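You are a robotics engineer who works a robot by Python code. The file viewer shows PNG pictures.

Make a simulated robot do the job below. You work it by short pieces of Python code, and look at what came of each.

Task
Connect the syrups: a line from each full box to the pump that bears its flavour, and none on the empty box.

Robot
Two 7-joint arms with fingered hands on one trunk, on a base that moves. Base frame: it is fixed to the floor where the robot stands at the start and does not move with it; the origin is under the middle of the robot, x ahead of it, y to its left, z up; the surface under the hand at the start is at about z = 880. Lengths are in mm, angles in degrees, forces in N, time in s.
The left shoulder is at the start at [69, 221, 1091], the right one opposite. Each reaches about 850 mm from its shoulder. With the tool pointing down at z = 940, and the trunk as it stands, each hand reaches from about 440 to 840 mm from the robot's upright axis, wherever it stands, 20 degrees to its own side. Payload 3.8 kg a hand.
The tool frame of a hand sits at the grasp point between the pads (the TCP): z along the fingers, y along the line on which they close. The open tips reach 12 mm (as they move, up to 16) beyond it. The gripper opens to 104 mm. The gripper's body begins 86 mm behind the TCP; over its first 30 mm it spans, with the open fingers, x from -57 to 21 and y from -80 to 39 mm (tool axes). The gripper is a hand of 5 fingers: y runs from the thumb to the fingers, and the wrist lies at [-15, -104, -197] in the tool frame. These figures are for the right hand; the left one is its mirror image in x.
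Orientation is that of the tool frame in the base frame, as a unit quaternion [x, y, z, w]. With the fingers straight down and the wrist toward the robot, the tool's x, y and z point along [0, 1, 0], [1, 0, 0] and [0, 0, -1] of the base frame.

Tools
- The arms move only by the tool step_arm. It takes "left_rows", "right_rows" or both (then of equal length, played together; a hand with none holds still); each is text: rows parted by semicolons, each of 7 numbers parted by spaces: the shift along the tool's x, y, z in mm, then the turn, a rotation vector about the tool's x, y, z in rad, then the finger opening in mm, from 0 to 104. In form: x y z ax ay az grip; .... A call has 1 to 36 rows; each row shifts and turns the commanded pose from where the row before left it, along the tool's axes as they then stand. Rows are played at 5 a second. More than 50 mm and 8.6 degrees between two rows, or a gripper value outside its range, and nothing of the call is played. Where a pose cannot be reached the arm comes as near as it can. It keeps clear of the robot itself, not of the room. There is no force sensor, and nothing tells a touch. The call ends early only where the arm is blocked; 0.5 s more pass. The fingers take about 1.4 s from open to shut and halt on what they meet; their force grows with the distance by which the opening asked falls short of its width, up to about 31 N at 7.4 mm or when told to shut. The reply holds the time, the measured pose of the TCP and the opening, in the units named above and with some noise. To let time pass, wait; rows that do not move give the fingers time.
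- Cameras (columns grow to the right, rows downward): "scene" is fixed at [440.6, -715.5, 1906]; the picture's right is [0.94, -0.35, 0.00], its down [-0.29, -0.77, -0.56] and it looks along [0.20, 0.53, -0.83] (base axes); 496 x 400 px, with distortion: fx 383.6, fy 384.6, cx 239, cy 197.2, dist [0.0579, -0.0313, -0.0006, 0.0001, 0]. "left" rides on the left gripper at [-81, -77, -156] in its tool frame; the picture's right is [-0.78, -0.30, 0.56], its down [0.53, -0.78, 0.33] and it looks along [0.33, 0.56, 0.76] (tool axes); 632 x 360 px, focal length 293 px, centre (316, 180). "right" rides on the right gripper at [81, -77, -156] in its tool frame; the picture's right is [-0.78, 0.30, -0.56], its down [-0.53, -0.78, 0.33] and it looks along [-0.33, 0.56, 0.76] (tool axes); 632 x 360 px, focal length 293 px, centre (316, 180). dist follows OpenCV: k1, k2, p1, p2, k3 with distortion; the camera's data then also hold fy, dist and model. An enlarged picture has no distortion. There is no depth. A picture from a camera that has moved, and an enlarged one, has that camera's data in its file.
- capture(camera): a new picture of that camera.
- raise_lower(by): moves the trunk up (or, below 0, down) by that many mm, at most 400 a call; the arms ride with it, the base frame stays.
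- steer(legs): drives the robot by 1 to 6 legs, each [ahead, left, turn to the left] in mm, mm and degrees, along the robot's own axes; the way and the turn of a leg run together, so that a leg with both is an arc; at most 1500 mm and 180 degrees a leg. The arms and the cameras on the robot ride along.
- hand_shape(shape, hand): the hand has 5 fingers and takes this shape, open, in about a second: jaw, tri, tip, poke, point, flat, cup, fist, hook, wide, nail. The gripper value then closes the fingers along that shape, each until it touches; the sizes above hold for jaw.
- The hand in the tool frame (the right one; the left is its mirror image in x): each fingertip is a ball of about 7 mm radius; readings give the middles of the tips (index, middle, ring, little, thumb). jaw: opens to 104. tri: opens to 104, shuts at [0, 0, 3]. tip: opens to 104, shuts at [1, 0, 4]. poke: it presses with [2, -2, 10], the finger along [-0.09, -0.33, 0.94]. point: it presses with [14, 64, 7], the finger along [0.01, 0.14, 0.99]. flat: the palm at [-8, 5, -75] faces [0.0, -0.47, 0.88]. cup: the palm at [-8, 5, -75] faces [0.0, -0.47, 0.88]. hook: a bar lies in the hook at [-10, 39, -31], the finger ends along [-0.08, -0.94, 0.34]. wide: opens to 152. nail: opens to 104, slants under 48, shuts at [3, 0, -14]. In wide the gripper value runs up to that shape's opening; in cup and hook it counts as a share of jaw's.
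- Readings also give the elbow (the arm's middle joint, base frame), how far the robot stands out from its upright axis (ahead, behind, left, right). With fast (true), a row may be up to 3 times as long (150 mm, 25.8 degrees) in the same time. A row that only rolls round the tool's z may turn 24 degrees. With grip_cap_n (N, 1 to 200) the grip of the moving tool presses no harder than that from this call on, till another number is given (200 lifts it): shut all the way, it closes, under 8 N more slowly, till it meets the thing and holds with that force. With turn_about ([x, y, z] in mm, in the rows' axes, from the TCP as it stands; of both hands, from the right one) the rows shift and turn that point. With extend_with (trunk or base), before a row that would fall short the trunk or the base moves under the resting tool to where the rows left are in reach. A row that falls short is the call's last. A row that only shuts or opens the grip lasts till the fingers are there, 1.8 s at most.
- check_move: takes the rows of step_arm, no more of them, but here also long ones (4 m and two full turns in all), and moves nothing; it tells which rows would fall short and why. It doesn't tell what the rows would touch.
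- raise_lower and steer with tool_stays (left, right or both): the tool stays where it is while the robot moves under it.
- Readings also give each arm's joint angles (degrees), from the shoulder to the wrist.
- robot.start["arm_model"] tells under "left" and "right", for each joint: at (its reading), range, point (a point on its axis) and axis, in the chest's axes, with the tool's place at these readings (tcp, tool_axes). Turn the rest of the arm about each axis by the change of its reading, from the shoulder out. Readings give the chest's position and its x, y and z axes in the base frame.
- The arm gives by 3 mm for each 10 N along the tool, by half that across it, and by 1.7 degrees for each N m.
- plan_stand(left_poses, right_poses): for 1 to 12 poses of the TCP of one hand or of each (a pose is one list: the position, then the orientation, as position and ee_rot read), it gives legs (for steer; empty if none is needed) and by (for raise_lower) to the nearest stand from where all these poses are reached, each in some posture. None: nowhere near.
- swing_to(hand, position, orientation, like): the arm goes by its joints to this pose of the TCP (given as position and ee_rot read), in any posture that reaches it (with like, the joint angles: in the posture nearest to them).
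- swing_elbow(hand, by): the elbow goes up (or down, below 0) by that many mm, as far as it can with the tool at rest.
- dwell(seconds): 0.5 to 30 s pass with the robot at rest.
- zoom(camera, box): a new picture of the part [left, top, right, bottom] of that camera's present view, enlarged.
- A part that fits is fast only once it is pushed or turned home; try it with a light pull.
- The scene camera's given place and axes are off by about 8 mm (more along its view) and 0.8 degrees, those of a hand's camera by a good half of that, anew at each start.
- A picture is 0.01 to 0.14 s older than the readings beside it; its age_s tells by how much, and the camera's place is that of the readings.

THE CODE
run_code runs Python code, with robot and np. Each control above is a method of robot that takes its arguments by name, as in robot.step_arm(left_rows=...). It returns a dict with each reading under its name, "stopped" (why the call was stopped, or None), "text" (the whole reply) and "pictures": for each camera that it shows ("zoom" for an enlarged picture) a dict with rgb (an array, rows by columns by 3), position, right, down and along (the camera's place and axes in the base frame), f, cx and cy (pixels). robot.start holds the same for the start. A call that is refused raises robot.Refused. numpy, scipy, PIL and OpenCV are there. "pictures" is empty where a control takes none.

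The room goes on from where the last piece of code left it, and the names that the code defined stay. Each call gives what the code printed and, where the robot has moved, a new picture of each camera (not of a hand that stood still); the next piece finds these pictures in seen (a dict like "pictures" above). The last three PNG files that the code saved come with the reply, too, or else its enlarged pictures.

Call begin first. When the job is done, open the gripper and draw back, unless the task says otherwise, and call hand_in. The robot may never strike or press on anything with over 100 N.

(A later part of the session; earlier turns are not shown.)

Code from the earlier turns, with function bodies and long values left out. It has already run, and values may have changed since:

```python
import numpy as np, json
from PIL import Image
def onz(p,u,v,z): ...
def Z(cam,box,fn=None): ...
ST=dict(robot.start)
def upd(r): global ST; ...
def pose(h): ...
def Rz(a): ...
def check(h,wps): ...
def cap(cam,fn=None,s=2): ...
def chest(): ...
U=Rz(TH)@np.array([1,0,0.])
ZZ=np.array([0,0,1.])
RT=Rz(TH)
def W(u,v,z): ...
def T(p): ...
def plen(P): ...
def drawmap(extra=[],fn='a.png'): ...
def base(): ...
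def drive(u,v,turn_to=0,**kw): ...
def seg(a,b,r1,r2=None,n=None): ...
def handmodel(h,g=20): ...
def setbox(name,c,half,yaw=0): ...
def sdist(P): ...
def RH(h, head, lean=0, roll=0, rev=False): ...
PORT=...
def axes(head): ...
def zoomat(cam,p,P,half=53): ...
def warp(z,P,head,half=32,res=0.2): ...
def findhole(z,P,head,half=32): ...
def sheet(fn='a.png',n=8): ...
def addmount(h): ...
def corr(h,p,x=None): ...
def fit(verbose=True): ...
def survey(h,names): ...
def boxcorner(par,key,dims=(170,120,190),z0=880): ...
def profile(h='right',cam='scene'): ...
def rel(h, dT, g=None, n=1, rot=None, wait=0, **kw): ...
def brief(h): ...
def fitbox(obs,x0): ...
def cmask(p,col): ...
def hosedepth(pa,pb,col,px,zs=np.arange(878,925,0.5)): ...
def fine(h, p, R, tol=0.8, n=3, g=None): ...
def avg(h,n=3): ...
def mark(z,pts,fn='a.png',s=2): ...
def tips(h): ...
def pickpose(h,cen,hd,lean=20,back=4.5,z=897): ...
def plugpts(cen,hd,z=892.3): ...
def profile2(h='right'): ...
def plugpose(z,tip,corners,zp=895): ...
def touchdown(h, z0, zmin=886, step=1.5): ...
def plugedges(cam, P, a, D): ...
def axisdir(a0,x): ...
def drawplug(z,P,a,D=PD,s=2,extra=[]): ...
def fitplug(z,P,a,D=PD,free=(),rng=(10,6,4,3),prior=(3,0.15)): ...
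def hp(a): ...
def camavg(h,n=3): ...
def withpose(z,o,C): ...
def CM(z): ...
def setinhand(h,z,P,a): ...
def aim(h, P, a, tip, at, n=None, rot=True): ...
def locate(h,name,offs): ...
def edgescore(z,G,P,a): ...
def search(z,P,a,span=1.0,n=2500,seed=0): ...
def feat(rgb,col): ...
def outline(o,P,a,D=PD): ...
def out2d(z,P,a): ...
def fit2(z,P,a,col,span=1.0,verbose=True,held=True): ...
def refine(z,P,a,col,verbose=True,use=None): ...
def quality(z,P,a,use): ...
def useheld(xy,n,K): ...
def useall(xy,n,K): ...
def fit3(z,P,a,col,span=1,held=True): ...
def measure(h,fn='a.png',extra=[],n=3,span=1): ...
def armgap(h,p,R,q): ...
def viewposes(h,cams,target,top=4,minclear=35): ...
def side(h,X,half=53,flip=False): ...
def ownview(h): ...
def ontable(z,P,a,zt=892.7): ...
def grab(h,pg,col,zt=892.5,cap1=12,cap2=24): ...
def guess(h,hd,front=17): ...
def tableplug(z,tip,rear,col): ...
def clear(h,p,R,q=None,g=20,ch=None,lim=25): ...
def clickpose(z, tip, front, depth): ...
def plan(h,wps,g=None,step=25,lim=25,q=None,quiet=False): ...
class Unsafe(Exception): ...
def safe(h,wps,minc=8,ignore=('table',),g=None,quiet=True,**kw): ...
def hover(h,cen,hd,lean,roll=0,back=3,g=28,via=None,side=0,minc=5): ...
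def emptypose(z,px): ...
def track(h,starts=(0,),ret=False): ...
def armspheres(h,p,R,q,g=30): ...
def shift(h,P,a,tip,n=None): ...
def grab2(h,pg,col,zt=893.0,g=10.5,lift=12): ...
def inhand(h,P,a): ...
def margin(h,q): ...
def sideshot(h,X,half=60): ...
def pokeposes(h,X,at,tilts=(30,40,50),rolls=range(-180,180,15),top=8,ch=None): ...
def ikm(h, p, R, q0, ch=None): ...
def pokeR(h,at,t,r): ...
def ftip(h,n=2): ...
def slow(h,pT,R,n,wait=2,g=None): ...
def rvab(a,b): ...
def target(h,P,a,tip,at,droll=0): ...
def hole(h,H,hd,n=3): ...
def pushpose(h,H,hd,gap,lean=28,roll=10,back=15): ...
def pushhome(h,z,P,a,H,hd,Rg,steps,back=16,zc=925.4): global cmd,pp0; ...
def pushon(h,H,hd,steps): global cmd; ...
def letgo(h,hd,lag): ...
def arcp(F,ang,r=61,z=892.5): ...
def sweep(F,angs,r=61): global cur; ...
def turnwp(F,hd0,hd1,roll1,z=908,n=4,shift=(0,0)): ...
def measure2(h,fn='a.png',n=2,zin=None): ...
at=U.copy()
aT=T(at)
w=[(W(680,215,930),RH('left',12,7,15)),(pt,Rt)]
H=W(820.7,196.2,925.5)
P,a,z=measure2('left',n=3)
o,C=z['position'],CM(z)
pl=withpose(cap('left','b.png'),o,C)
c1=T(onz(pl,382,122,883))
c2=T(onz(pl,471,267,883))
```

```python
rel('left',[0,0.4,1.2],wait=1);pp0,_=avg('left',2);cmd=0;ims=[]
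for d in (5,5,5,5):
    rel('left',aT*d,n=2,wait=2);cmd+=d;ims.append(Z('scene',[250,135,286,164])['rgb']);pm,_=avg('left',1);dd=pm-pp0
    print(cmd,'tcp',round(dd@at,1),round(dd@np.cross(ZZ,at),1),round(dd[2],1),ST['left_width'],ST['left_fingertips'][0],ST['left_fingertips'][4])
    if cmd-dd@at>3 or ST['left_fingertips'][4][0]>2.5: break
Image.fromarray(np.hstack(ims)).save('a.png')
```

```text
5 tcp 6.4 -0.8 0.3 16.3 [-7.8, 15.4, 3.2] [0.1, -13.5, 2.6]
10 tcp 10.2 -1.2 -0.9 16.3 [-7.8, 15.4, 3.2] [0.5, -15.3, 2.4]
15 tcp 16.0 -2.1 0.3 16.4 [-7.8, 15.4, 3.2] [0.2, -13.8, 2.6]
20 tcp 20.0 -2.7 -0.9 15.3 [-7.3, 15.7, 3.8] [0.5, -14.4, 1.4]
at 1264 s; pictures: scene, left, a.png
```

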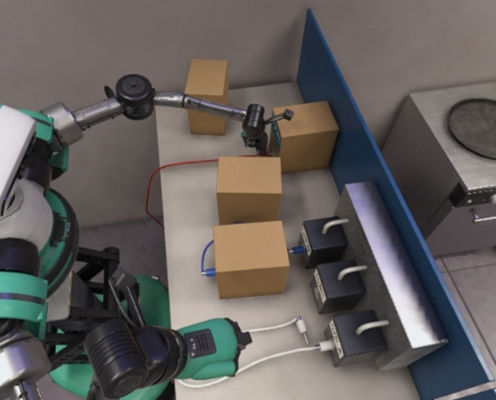

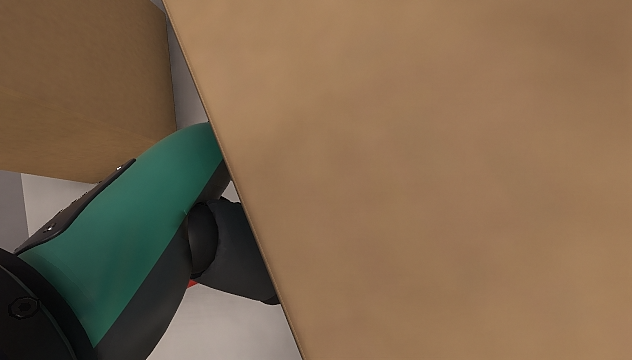

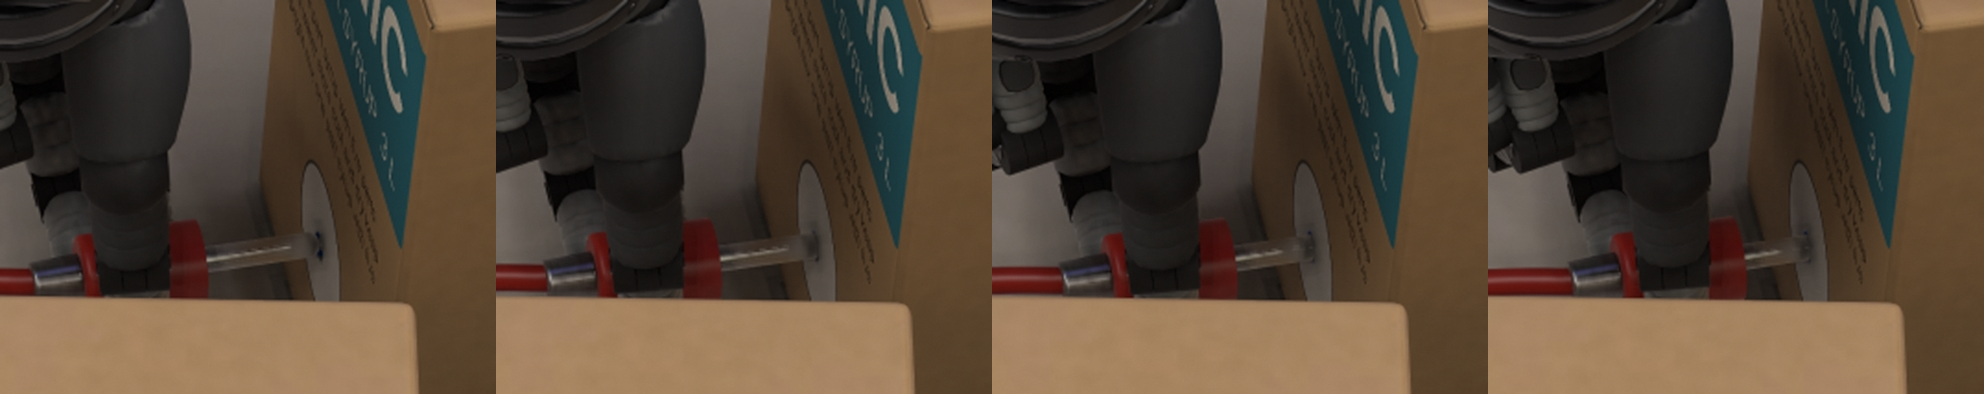

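```python
rel('left',[0,0.8,0],g=5,wait=2);ims=[]
for d in (4,4,4,4):
    rel('left',aT*d,n=2,wait=2);cmd+=d;ims.append(Z('scene',[250,135,286,164])['rgb']);pm,Rm=avg('left',1);dd=pm-pp0
    print(cmd,'tcp',round(dd@at,1),round(dd@np.cross(ZZ,at),1),round(dd[2],1),ST['left_width'],ST['left_fingertips'][0],ST['left_fingertips'][4],clear('left',pm,Rm,g=13,lim=12),ST['left_joint angles'][3])
    if cmd-dd@at>8.5 or ST['left_fingertips'][4][0]>5: break
Image.fromarray(np.hstack(ims)).save('a.png')
```

```text
24 tcp 23.5 -0.5 -1.1 12.8 [-8.0, 14.8, 4.5] [-1.3, -14.0, 3.1] {} 51.4
28 tcp 22.1 -1.1 -1.2 13.7 [-9.0, 15.6, 3.5] [-3.3, -12.9, 2.5] {} 49.8
32 tcp 28.3 -0.1 -1.2 13.4 [-9.9, 14.8, 4.2] [-4.5, -13.6, 1.8] {'tonic': (10, ('hand', [-9.0, 12.0, 4.0]))} 47.0
36 tcp 30.1 -1.0 -2.1 13.4 [-9.9, 14.8, 4.2] [-4.5, -13.6, 1.8] {'tonic': (8, ('hand', [-9.0, 12.0, 4.0]))} 44.3
at 1271 s; pictures: scene, left, a.png
```

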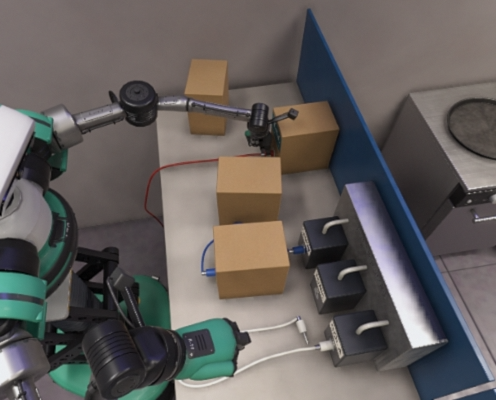

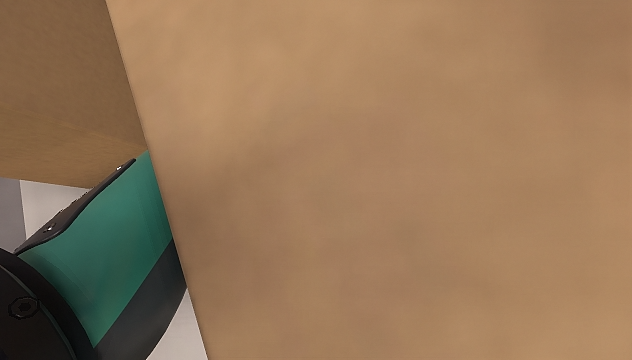

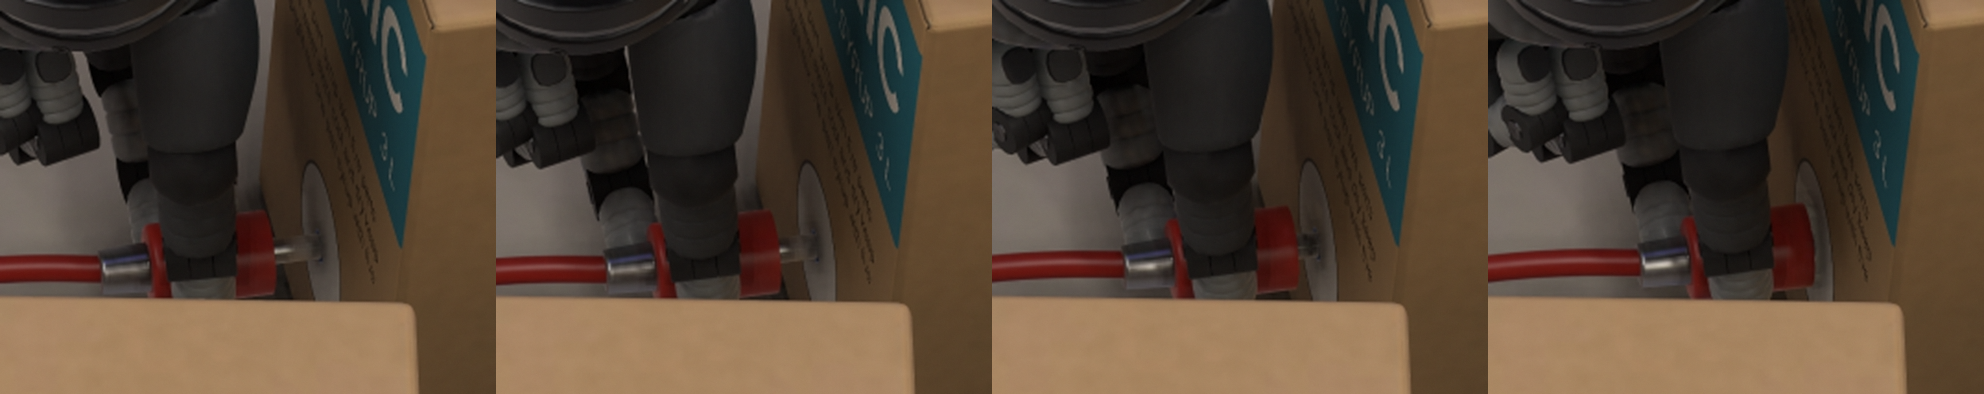

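```python
ims=[]
for d in (2,1.5):
    rel('left',aT*d,n=1,wait=2);cmd+=d;ims.append(Z('scene',[258,138,286,160])['rgb']);pm,Rm=avg('left',1);dd=pm-pp0
    print(cmd,'tcp',round(dd@at,1),round(dd@np.cross(ZZ,at),1),round(dd[2],1),ST['left_width'],ST['left_fingertips'][0],ST['left_fingertips'][4],clear('left',pm,Rm,g=13,lim=12),ST['left_joint angles'][3])
Image.fromarray(np.hstack(ims)).save('a.png')
```

```text
38 tcp 33.5 -0.5 -2.2 13.4 [-9.9, 14.8, 4.2] [-4.5, -13.6, 1.8] {'tonic': (5, ('hand', [-9.0, 12.0, 4.0]))} 43.0
39.5 tcp 33.6 -0.6 -2.2 13.4 [-9.9, 14.8, 4.2] [-4.5, -13.6, 1.8] {'tonic': (5, ('hand', [-9.0, 12.0, 4.0]))} 42.4
at 1273 s; pictures: scene, a.png
```

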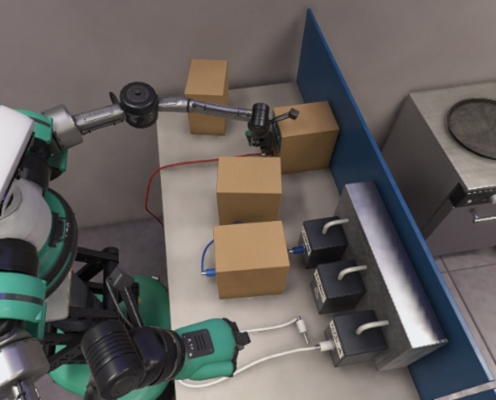

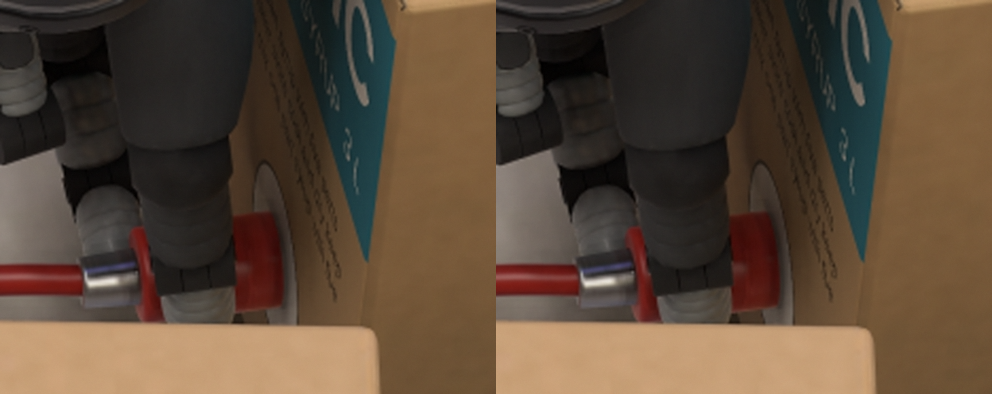

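```python
letgo('left',0,5.0)
rel('left',[-35,0,10],n=4,wait=2)
o,C=camavg('left',2);full=withpose(dict(f=292.8,cx=316.,cy=180.),o,C);print(T(o))
z=withpose(zoomat('left',full,H-at*12,45),o,C);Image.fromarray(z['rgb']).save('b.png')
Z('scene',[258,138,286,160],'a.png');Z('scene',[90,130,210,300],'c.png');
```

```text
[ 810.5  165.2 1175.1]
at 1282 s; pictures: scene, right, left, b.png, a.png, c.png
```

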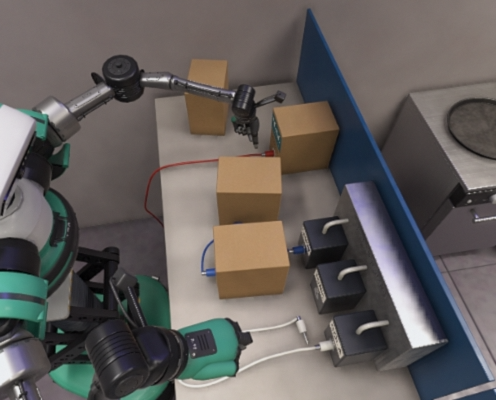

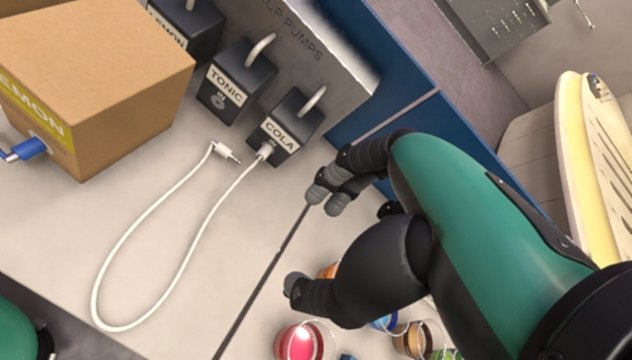

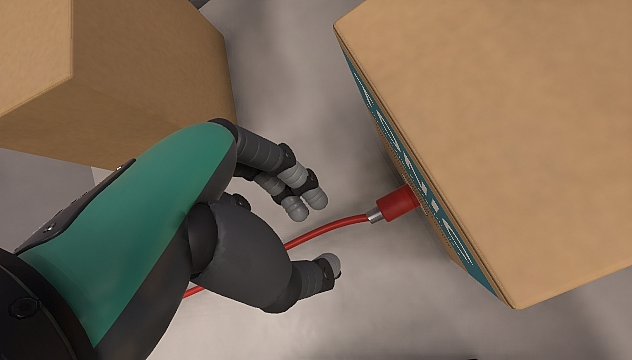

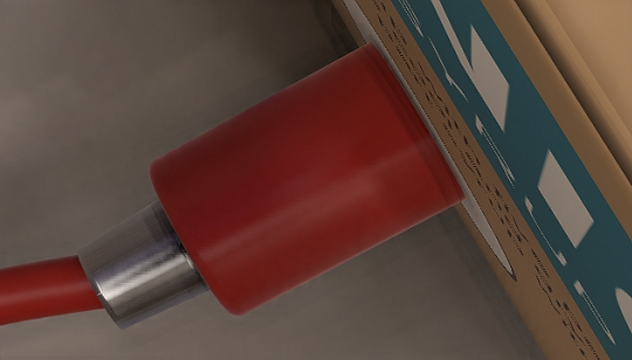

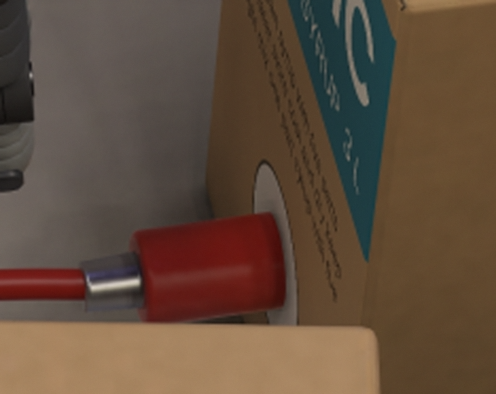

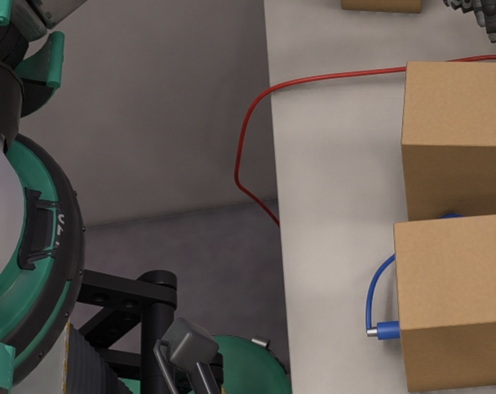

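```python
safe('left',[(W(720,210,1150),RH('left',-20,7,15),29),(W(600,200,1170),RH('left',-70,0,5),29)],g=29)
drive(50,-115)
safe('left',[(W(440,170,1130),RH('left',-90,0,0),29)],g=29,quiet=False)
o,C=camavg('left',1);pl=withpose(cap('left','a.png'),o,C);print(T(o))
```

```text
near: {} armgap 342
base (array([  50.3, -116.2]), 0.0) None [532.0, 374.0, 554.0, 558.0]
 wp [ 440.  170. 1130.] q [122.  89. -90. 135.  83. -83.  46.] e 0.0 elb [ 113.  400. 1213.]
 near: {} armgap 342
[ 360.7   90.  1279.2]
at 1288 s; pictures: scene, right, left, a.png
```

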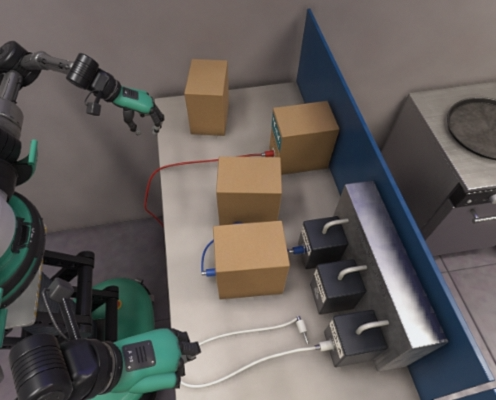

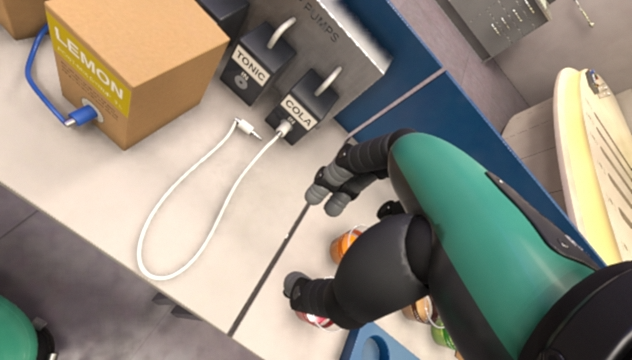

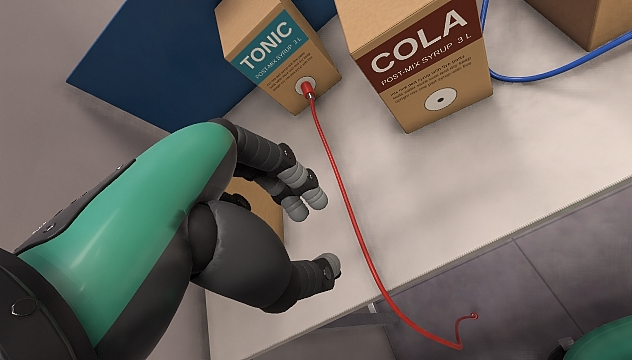

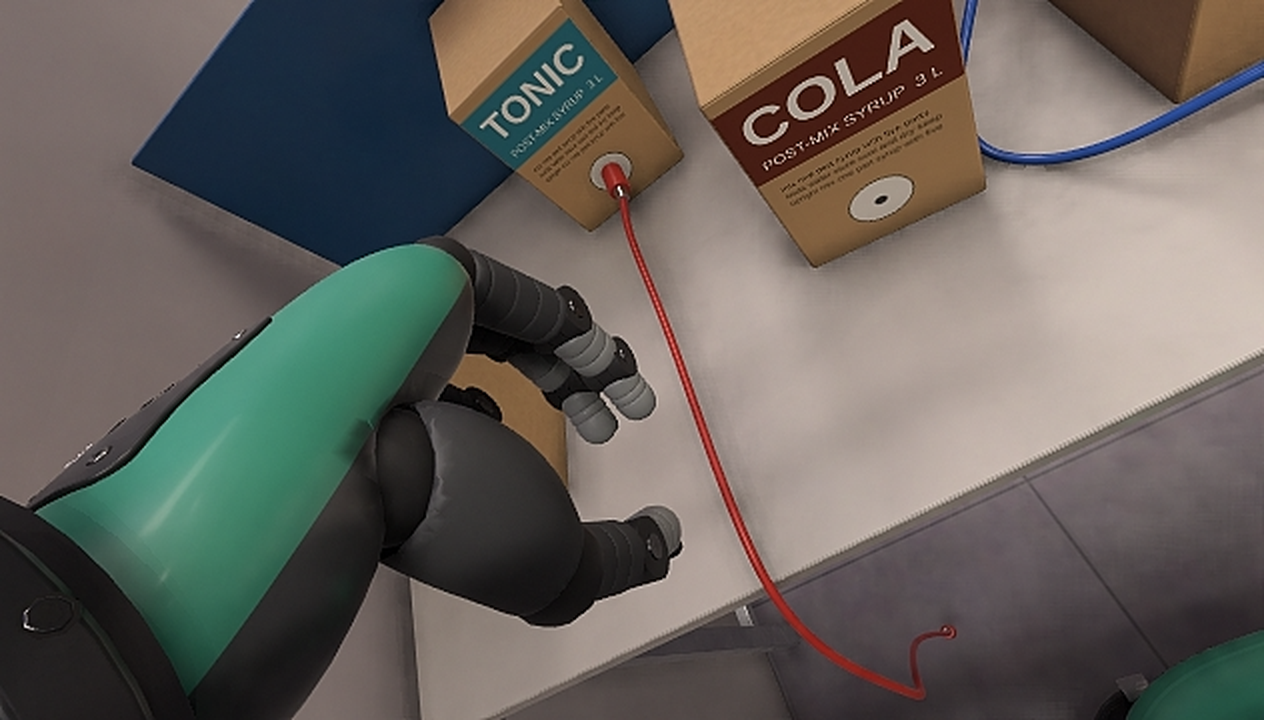

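```python
safe('left',[(W(530,120,1180),RH('left',-80,0,0),30)],g=30)
drive(100,-540);print(T(pose('left')[0]),T(pose('right')[0]),T(chest()[0]))
pg,Rg=pickpose('left',(765,-378),-55,lean=8,back=3,z=893.5)
w=[(W(700,-370,1130),Rg,30),(pg+[0,0,130],Rg,30),(pg+[0,0,70],Rg,30)]
safe('left',w,g=30,quiet=False)
o,C=camavg('left',2);pl=withpose(cap('left','a.png'),o,C)
```

```text
near: {} armgap 342
base (array([  99.5, -527. ]), 0.09999999999999964) None [538.0, 371.0, 538.0, 556.0]
[ 581.7 -290.5 1177.3] [ 521.4 -875.9 1260.1] [  99.  -525.  1204.5]
 wp [ 700. -370. 1130.] q [114.  37. -95.  91.  68. -88.  90.] e 0.0 elb [ 375. -150. 1279.]
 wp [ 763.3 -375.5 1023.5] q [ 103.   29. -100.   76.   62.  -75.   90.] e 0.0 elb [ 404. -186. 1234.]
 wp [ 763.3 -375.5  963.5] q [  98.   28. -102.   75.   58.  -70.   93.] e 0.0 elb [ 407. -189. 1209.]
 near: {'pcola': (21, ('hand', [-9.0, 43.0, -22.0]), [763.0, -376.0, 963.0]), 'ptonic': (17, ('hand', [-9.0, 43.0, -22.0]), [763.0, -376.0, 963.0])} armgap 342
err [3.7 1.8 3.3] 0.2
left p [ 682.2 -511.3  966.8] x [-0.4, 0.91, -0.14] y [0.91, 0.4, -0.0] z [0.05, -0.13, -0.99] w 28.9 elb [363.5, -262.4, 1207.9] q [98.6, 28.6, -101.8, 75.0, 58.2, -70.4, 92.3] t 1295.8
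at 1297 s; pictures: scene, right, left, a.png
```

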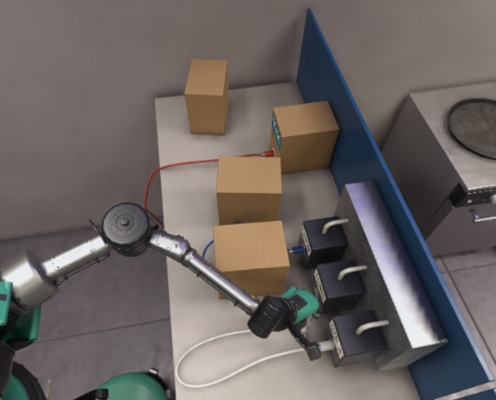

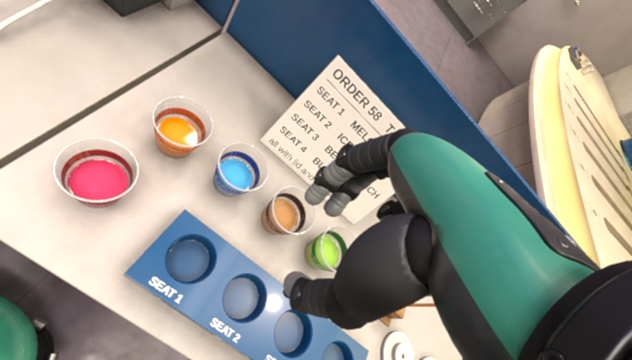

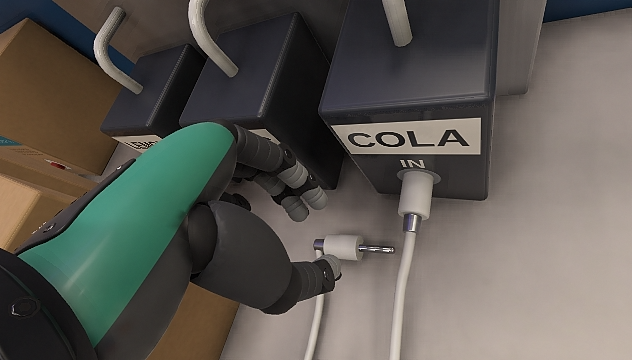

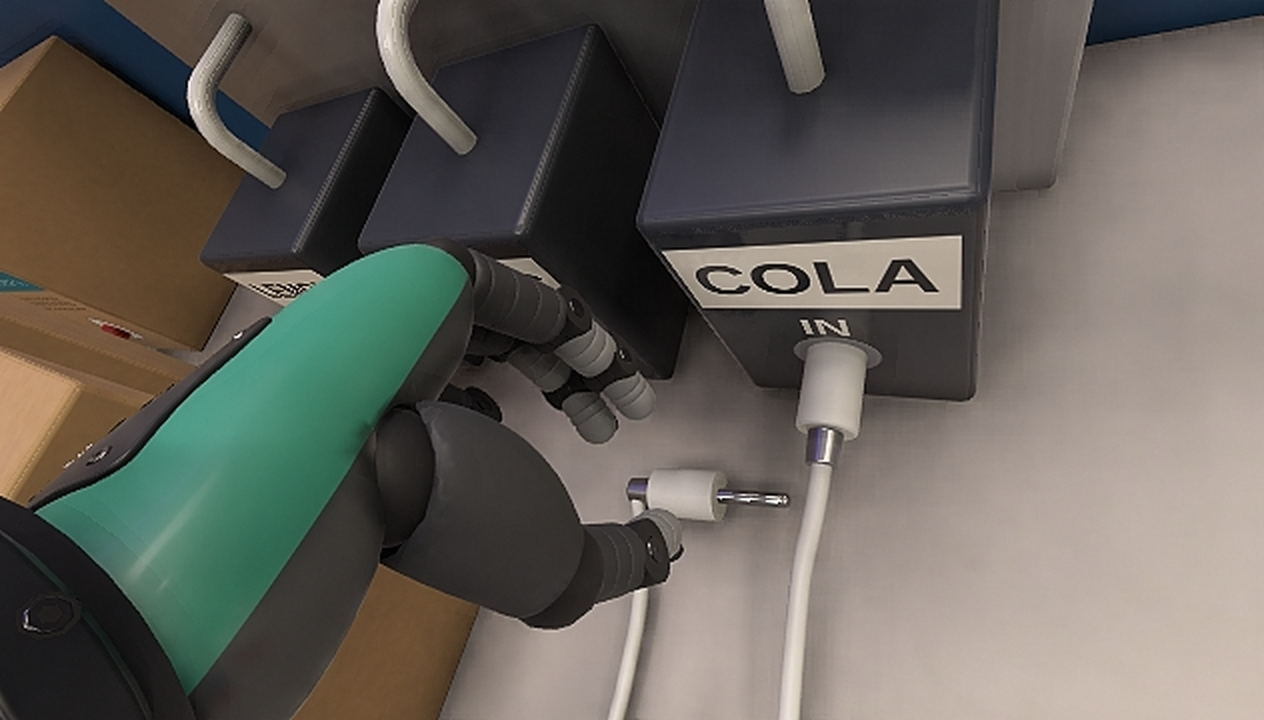

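```python
z=withpose(Z('left',[300,215,420,283]),o,C)
t_=onz(pl,394.5,250,893);r_=onz(pl,324,246,893);a=(t_-r_)/np.linalg.norm(t_-r_);print(T(t_),T(r_),hp(a))
P,a=fit3(z,t_-a*29.5,a,'white',span=0,held=False);Image.fromarray(drawplug(z,P,a)).save('b.png');cen,hd=ontable(z,P,a);print(T(P),hp(a),cen,hd)
pg,Rg=pickpose('left',cen,hd,lean=9,back=3,z=893.5)
plan('left',[(pg+[0,0,70],Rg),(pg,Rg)],g=26,lim=30);
```

```text
[ 775.6 -407.7  893. ] [ 769.  -345.7  893. ] (-83.9, 0.0)
 q 76.3 fit n 85 in 67 med 0.35;[ 772.2 -379.7  895.1] (-84.9, 0.3) [ 771.3 -364.2  892.7] -84.9
 wp [ 771.  -361.2  963.5] q [ 96.  37. -99.  75.  69. -51.  56.] e 0.0 elb [ 387. -151. 1199.]
 wp [ 771.  -361.2  893.5] q [  90.   35. -101.   72.   64.  -44.   59.] e 0.0 elb [ 391. -160. 1170.]
 near: {'pcola': (8, ('hand', [-9.0, 41.0, -22.0]), [771.0, -361.0, 963.0]), 'ptonic': (4, ('hand', [9.0, 41.0, -22.0]), [771.0, -361.0, 963.0]), 'lemon': (14, 'arm', [771.0, -361.0, 893.0]), 'table': (2, ('hand', [9.0, 19.0, 4.0]), [771.0, -361.0, 893.0])} armgap 342
at 1297 s; pictures: b.png
```

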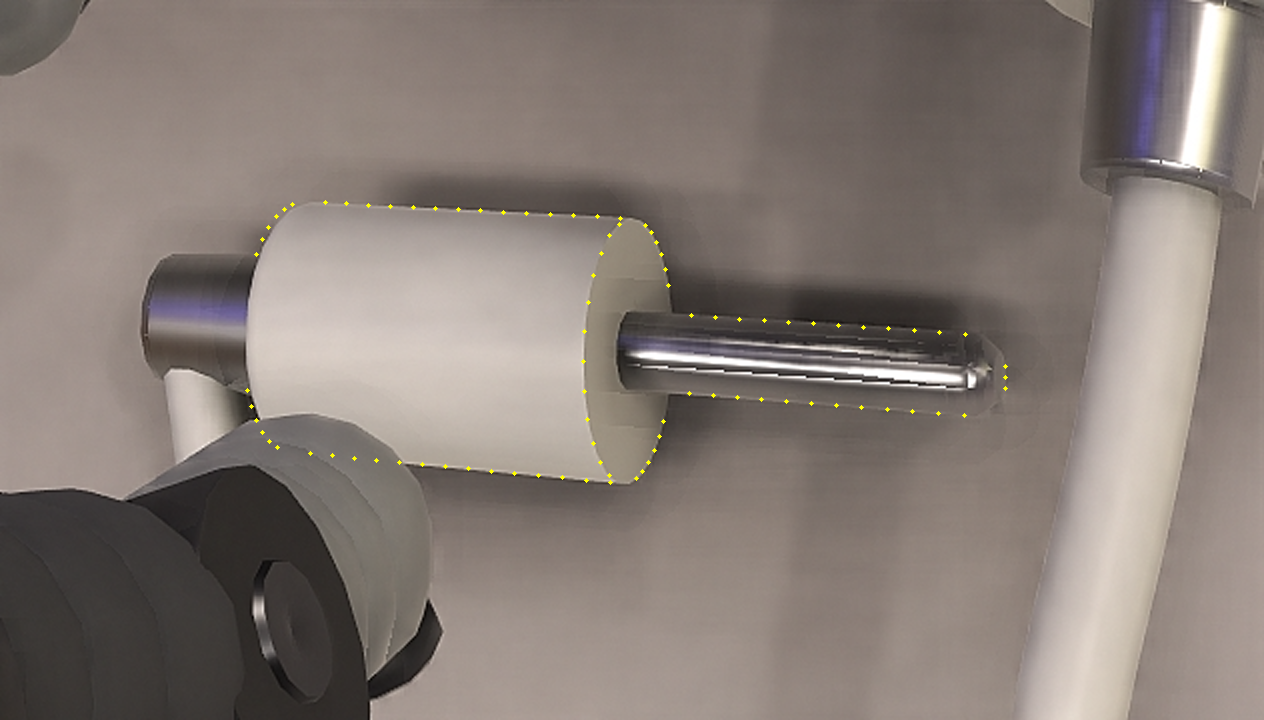

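```python
rel('left',[0,0,0],g=26,wait=1)
pg=pg-1.0*U
safe('left',[(pg+[0,0,70]-4*U,Rg),(pg+[0,0,30]-1*U,Rg)],minc=3,g=26,step=12,astep=5);pm,Rm=fine('left',pg+[0,0,30],Rg,n=2);print(T(pm),T(pg))
grab2('left',pg,'white',zt=893.0,g=10.0,lift=12)
P,a,z=measure2('left',n=1)
```

```text
near: {'pcola': (10, ('hand', [-9.0, 41.0, -22.0]), [769.0, -361.0, 923.0]), 'ptonic': (6, ('hand', [9.0, 41.0, -22.0]), [769.0, -361.0, 923.0]), 'lemon': (21, ('hand', [35.0, -30.0, -115.0]), [766.0, -361.0, 963.0])} armgap 342
[ 769.5 -362.9  924.2] [ 770.  -361.2  893.5]
low [ 770.5 -362.1  901.1]
touch [ 769.6 -361.9  893. ]
w 15.3
w 15.2 [[-8.7, 14.9, 4.9], [8.7, 15.6, 3.3], [25.3, -4.2, -65.7], [37.6, -6.8, -70.4], [-0.5, -14.7, 1.9]]
 q 63.2 fit n 70 in 59 med 0.37; front [ 768.7 -377.3  903.5] tip [ 769.8 -406.7  904. ] head,pitch (-87.9, 1.0) w 15.4 | tool [-16.5  -0.6  -1.4] yaw,lean [-3.1  8.1]
at 1315 s; pictures: scene, left, a.png
```

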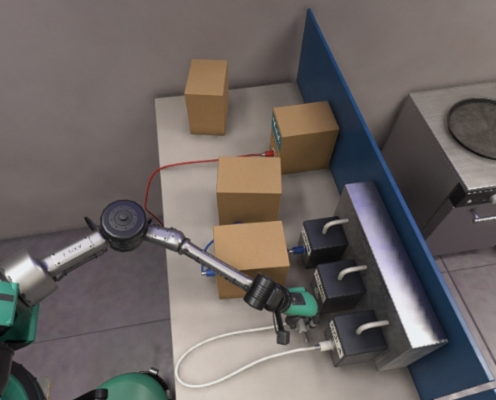

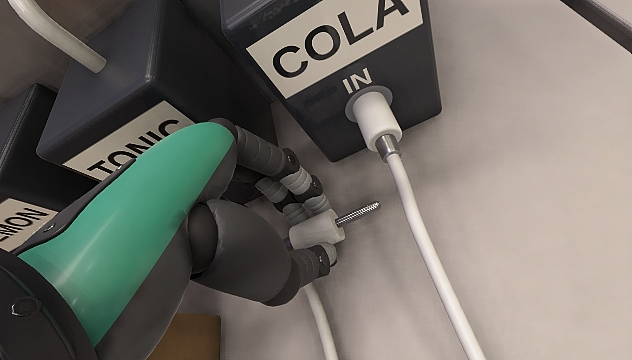

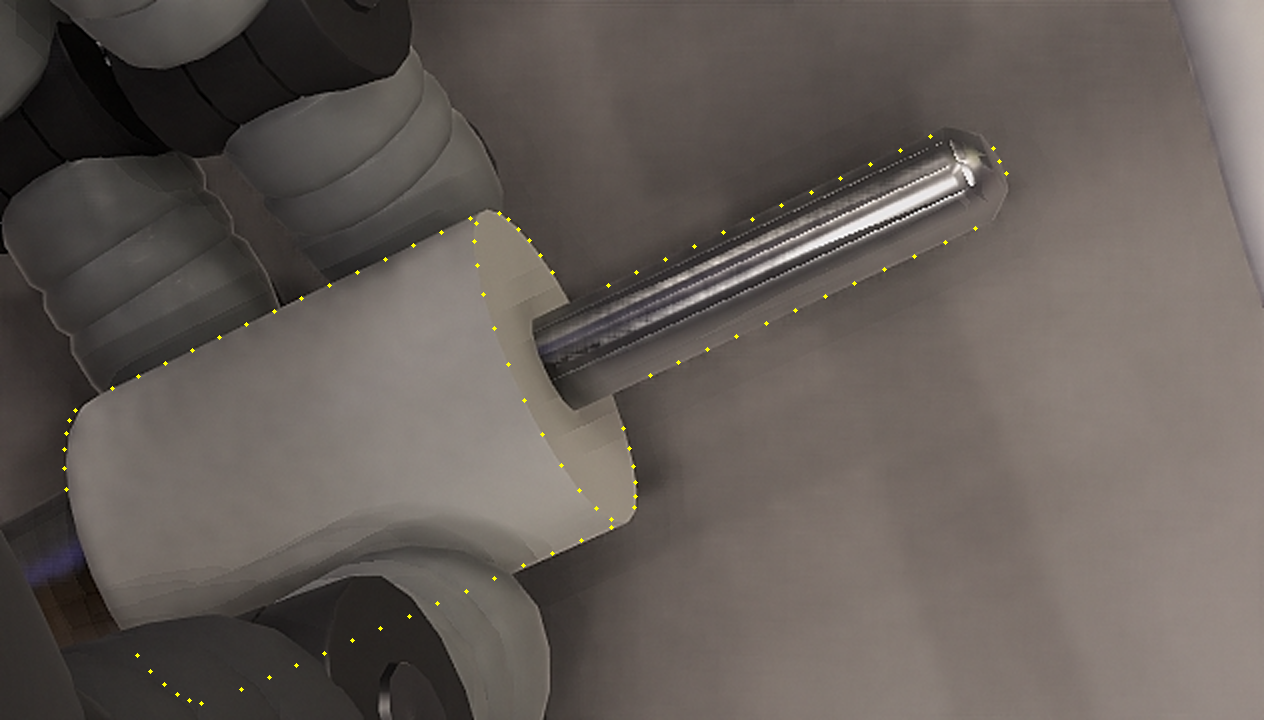

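```python
w=[(W(745,-360,915),RH('left',-85,9,0)),(W(720,-362,940),RH('left',-84,9,0)),(W(640,-368,955),RH('left',-78,9,0)),(W(560,-355,975),RH('left',-60,9,0))]
safe('left',w,minc=4,g=16,step=12,astep=3,quiet=False)
P,a,z=measure2('left',n=1)
```

```text
wp [ 745. -360.  915.] q [  92.   40. -101.   81.   62.  -48.   63.] e 0.0 elb [ 376. -137. 1183.]
 wp [ 720. -362.  940.] q [  95.   45. -101.   90.   60.  -52.   67.] e 0.0 elb [ 364. -119. 1194.]
 wp [ 640. -368.  955.] q [  97.   54. -101.  112.   52.  -64.   84.] e 0.0 elb [ 332.  -86. 1201.]
 wp [ 560. -355.  975.] q [  99.   59. -100.  130.   49.  -84.  108.] e 0.0 elb [ 312.  -70. 1207.]
 near: {'table': (24, ('hand', [9.0, 14.0, 4.0]), [745.0, -360.0, 915.0]), 'lemon': (21, ('hand', [35.0, 0.0, -95.0]), [745.0, -360.0, 915.0])} armgap 342
 q 71.9 fit n 70 in 62 med 0.2; front [ 564.6 -368.1  974.3] tip [ 577.5 -394.6  974.6] head,pitch (-64.0, 0.7) w 15.1 | tool [-16.8  -0.5  -1.1] yaw,lean [-3.6  7.6]
at 1320 s; pictures: scene, left, a.png
```

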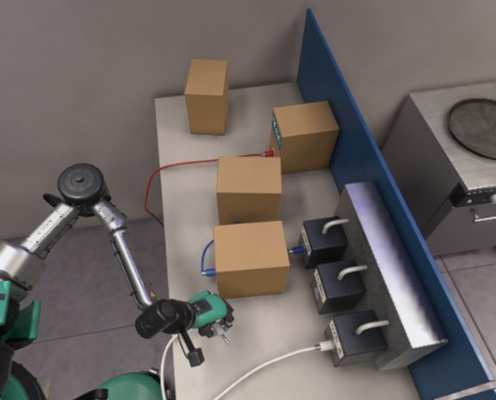

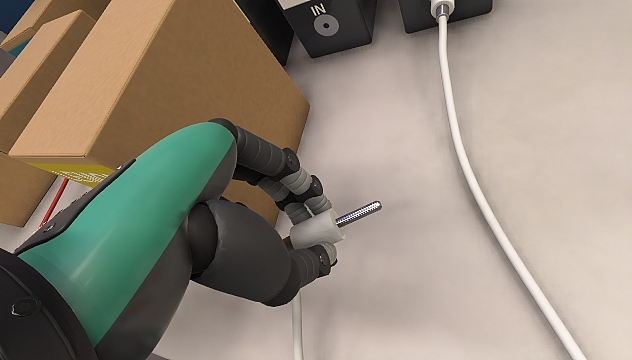

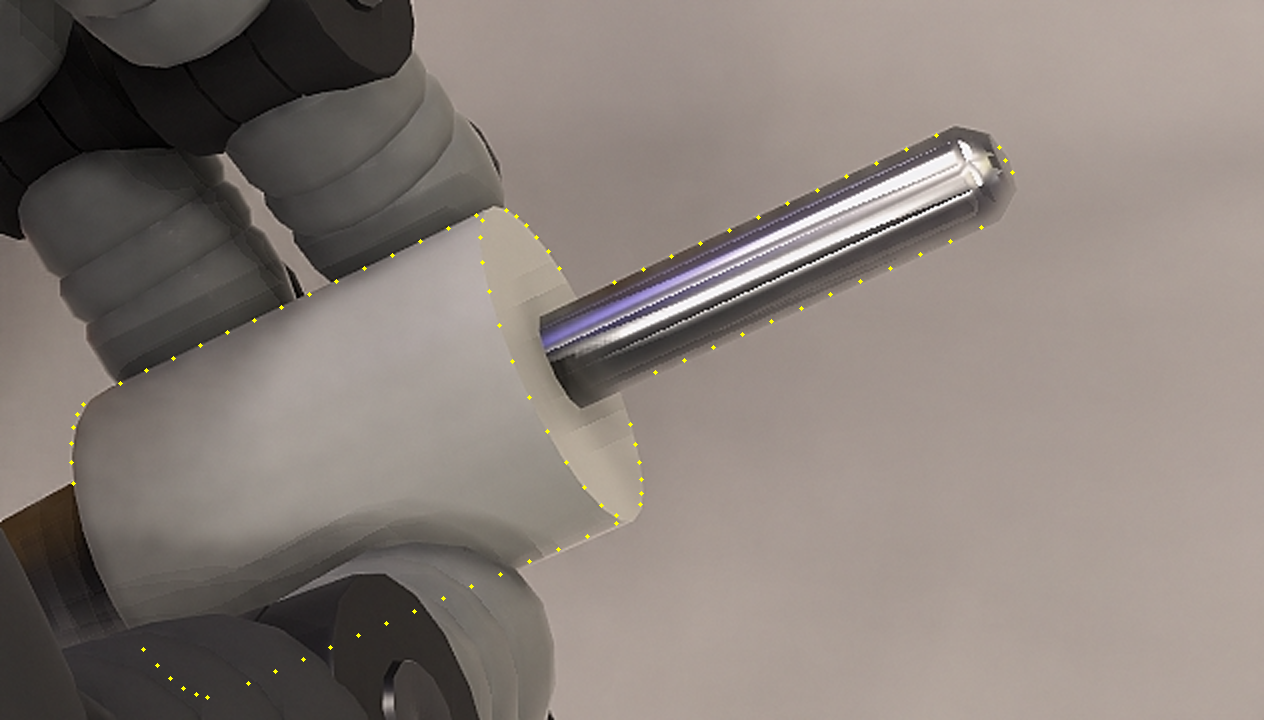

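```python
x_,y_,h_=ST['robot x, y, heading']
r=upd(robot.steer(legs=[[-70,15,0],[0,140,0]]));print(base(),r['stopped'],T(pose('left')[0]),ST['left_width'])
P,a,z=measure2('left',n=1,fn=None)
p=T(pose('left')[0]);safe('left',[(W(p[0],p[1]+20,975),RH('left',-35,9,4))],g=16,step=10,astep=3)
r=upd(robot.steer(legs=[[0,190,0]]));print(base(),r['stopped'],T(pose('left')[0]),ST['left_width'])
P,a,z=measure2('left',n=1)
```

```text
(array([  28.8, -373.5]), 0.3000000000000007) None [ 484.7 -198.8  976.7] 15.2
 q 69.4 fit n 70 in 57 med 0.32; front [ 492.8 -212.4  973.5] tip [ 507.  -238.2  974. ] head,pitch (-61.2, 1.1) w 15.2 | tool [-16.5   0.3  -0.4] yaw,lean [-1.   7.5]
 near: {} armgap 342
(array([  28.5, -179.4]), 0.8000000000000007) None [480.8  14.  972.9] 15.1
 q 63.3 fit n 70 in 51 med 0.21; front [494.4   3.1 970.8] tip [517.8 -14.7 972.1] head,pitch (-37.1, 2.6) w 15.1 | tool [-16.2   0.4   0.2] yaw,lean [-2.5  6.4]
at 1328 s; pictures: scene, right, left, a.png
```

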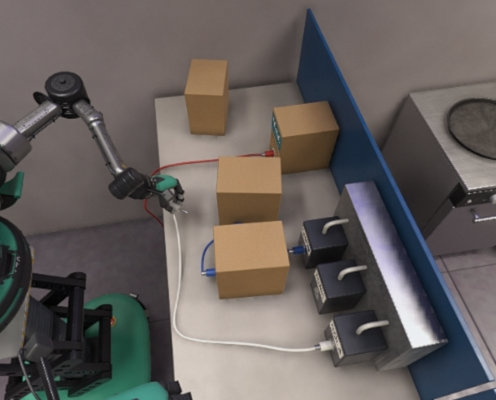

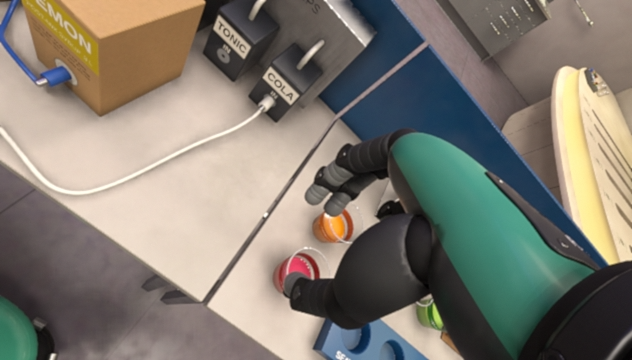

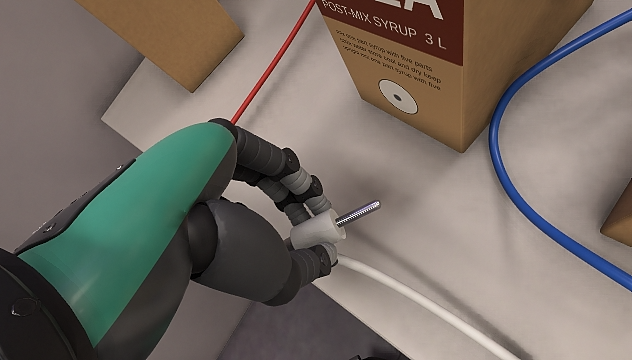

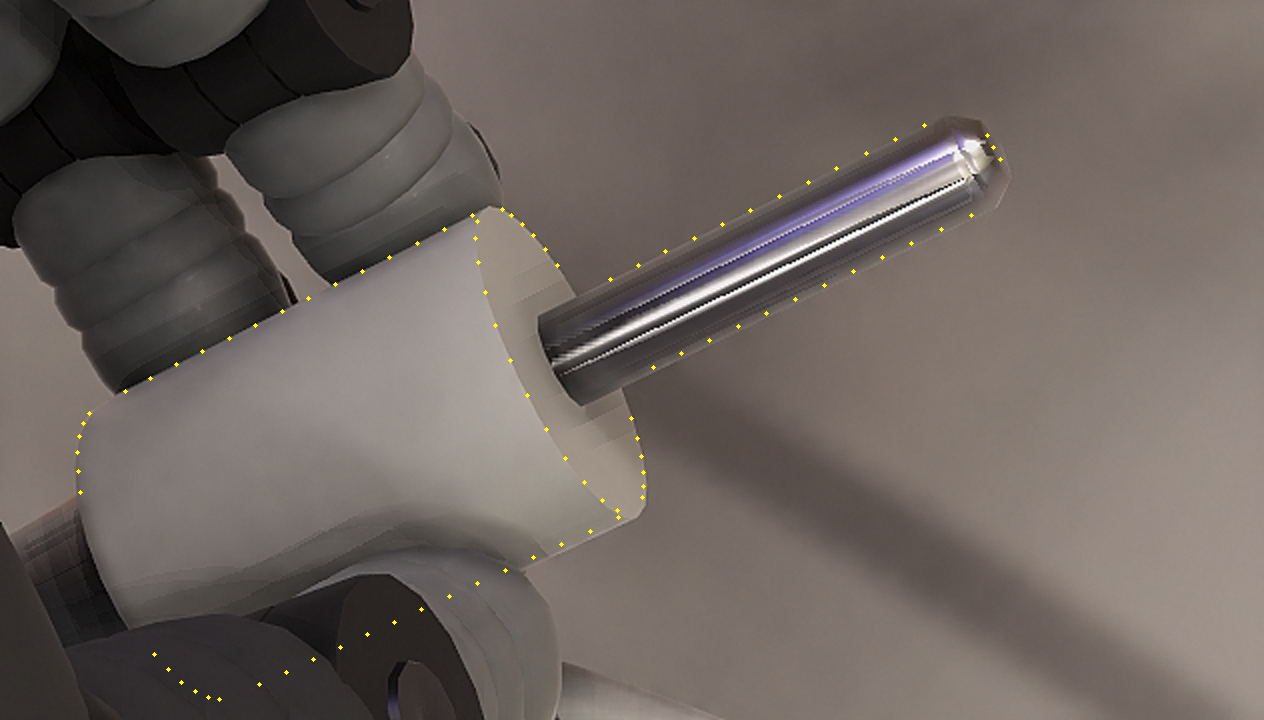

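```python
H=W(616,35.9,925.5);CY=-10.5;at=RT@Rz(CY)@np.array([1.,0,0]);aT=T(at)
pt,Rt=target('left',P,a,H-at*70,at,droll=12);print(T(pt),hp(Rt[:,1]))
w=[(pt,Rt)]
plan('left',w+[(pt+at*90,Rt)],g=15,lim=30);print(check('left',w+[(pt+at*110,Rt)])[:200])
safe('left',w,g=15,step=8,astep=3)
P,a,z=measure2('left',n=2)
zh,uv=hole('left',H,CY,n=2);pl=withpose(cap('left','c.png'),zh['position'],CM(zh))
```

```text
[502.8  57.4 929.6] (82.3, -16.4)
 wp [502.8  57.4 929.6] q [ 91.  55. -94. 109.  67. -96. 139.] e 0.0 elb [ 248.  264. 1184.]
 wp [591.3  41.  929.6] q [ 91.  40. -93.  86.  68. -93. 130.] e 0.0 elb [ 298.  209. 1182.]
 near: {'cola': (7, ('hand', [-9.0, 14.0, 4.0]), [591.0, 41.0, 930.0])} armgap 342
every row is in reach
left fingertips at the last pose, as now bent (base frame): [[620.0, -70.0, 922.0], [604.0, -64.0, 920.0], [582.0, -56.0, 991.0], [570.0, -53.0, 995.0], [603.0, -94.0, 931.0]]
 near: {} armgap 342
 q 62.8 fit n 70 in 51 med 0.37; front [519.9  51.  926.2] tip [548.8  45.7 926.2] head,pitch (-10.4, 0.0) w 15.1 | tool [-16.7  -0.2  -0.8] yaw,lean [-2.3  6.4]
cam [ 564.1   15.7 1102.3] score 0.83 on face [615.7  34.1 920.7] on z [614.3  33.6 925.5]
at 1332 s; pictures: scene, left, a.png, b.png, c.png
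```

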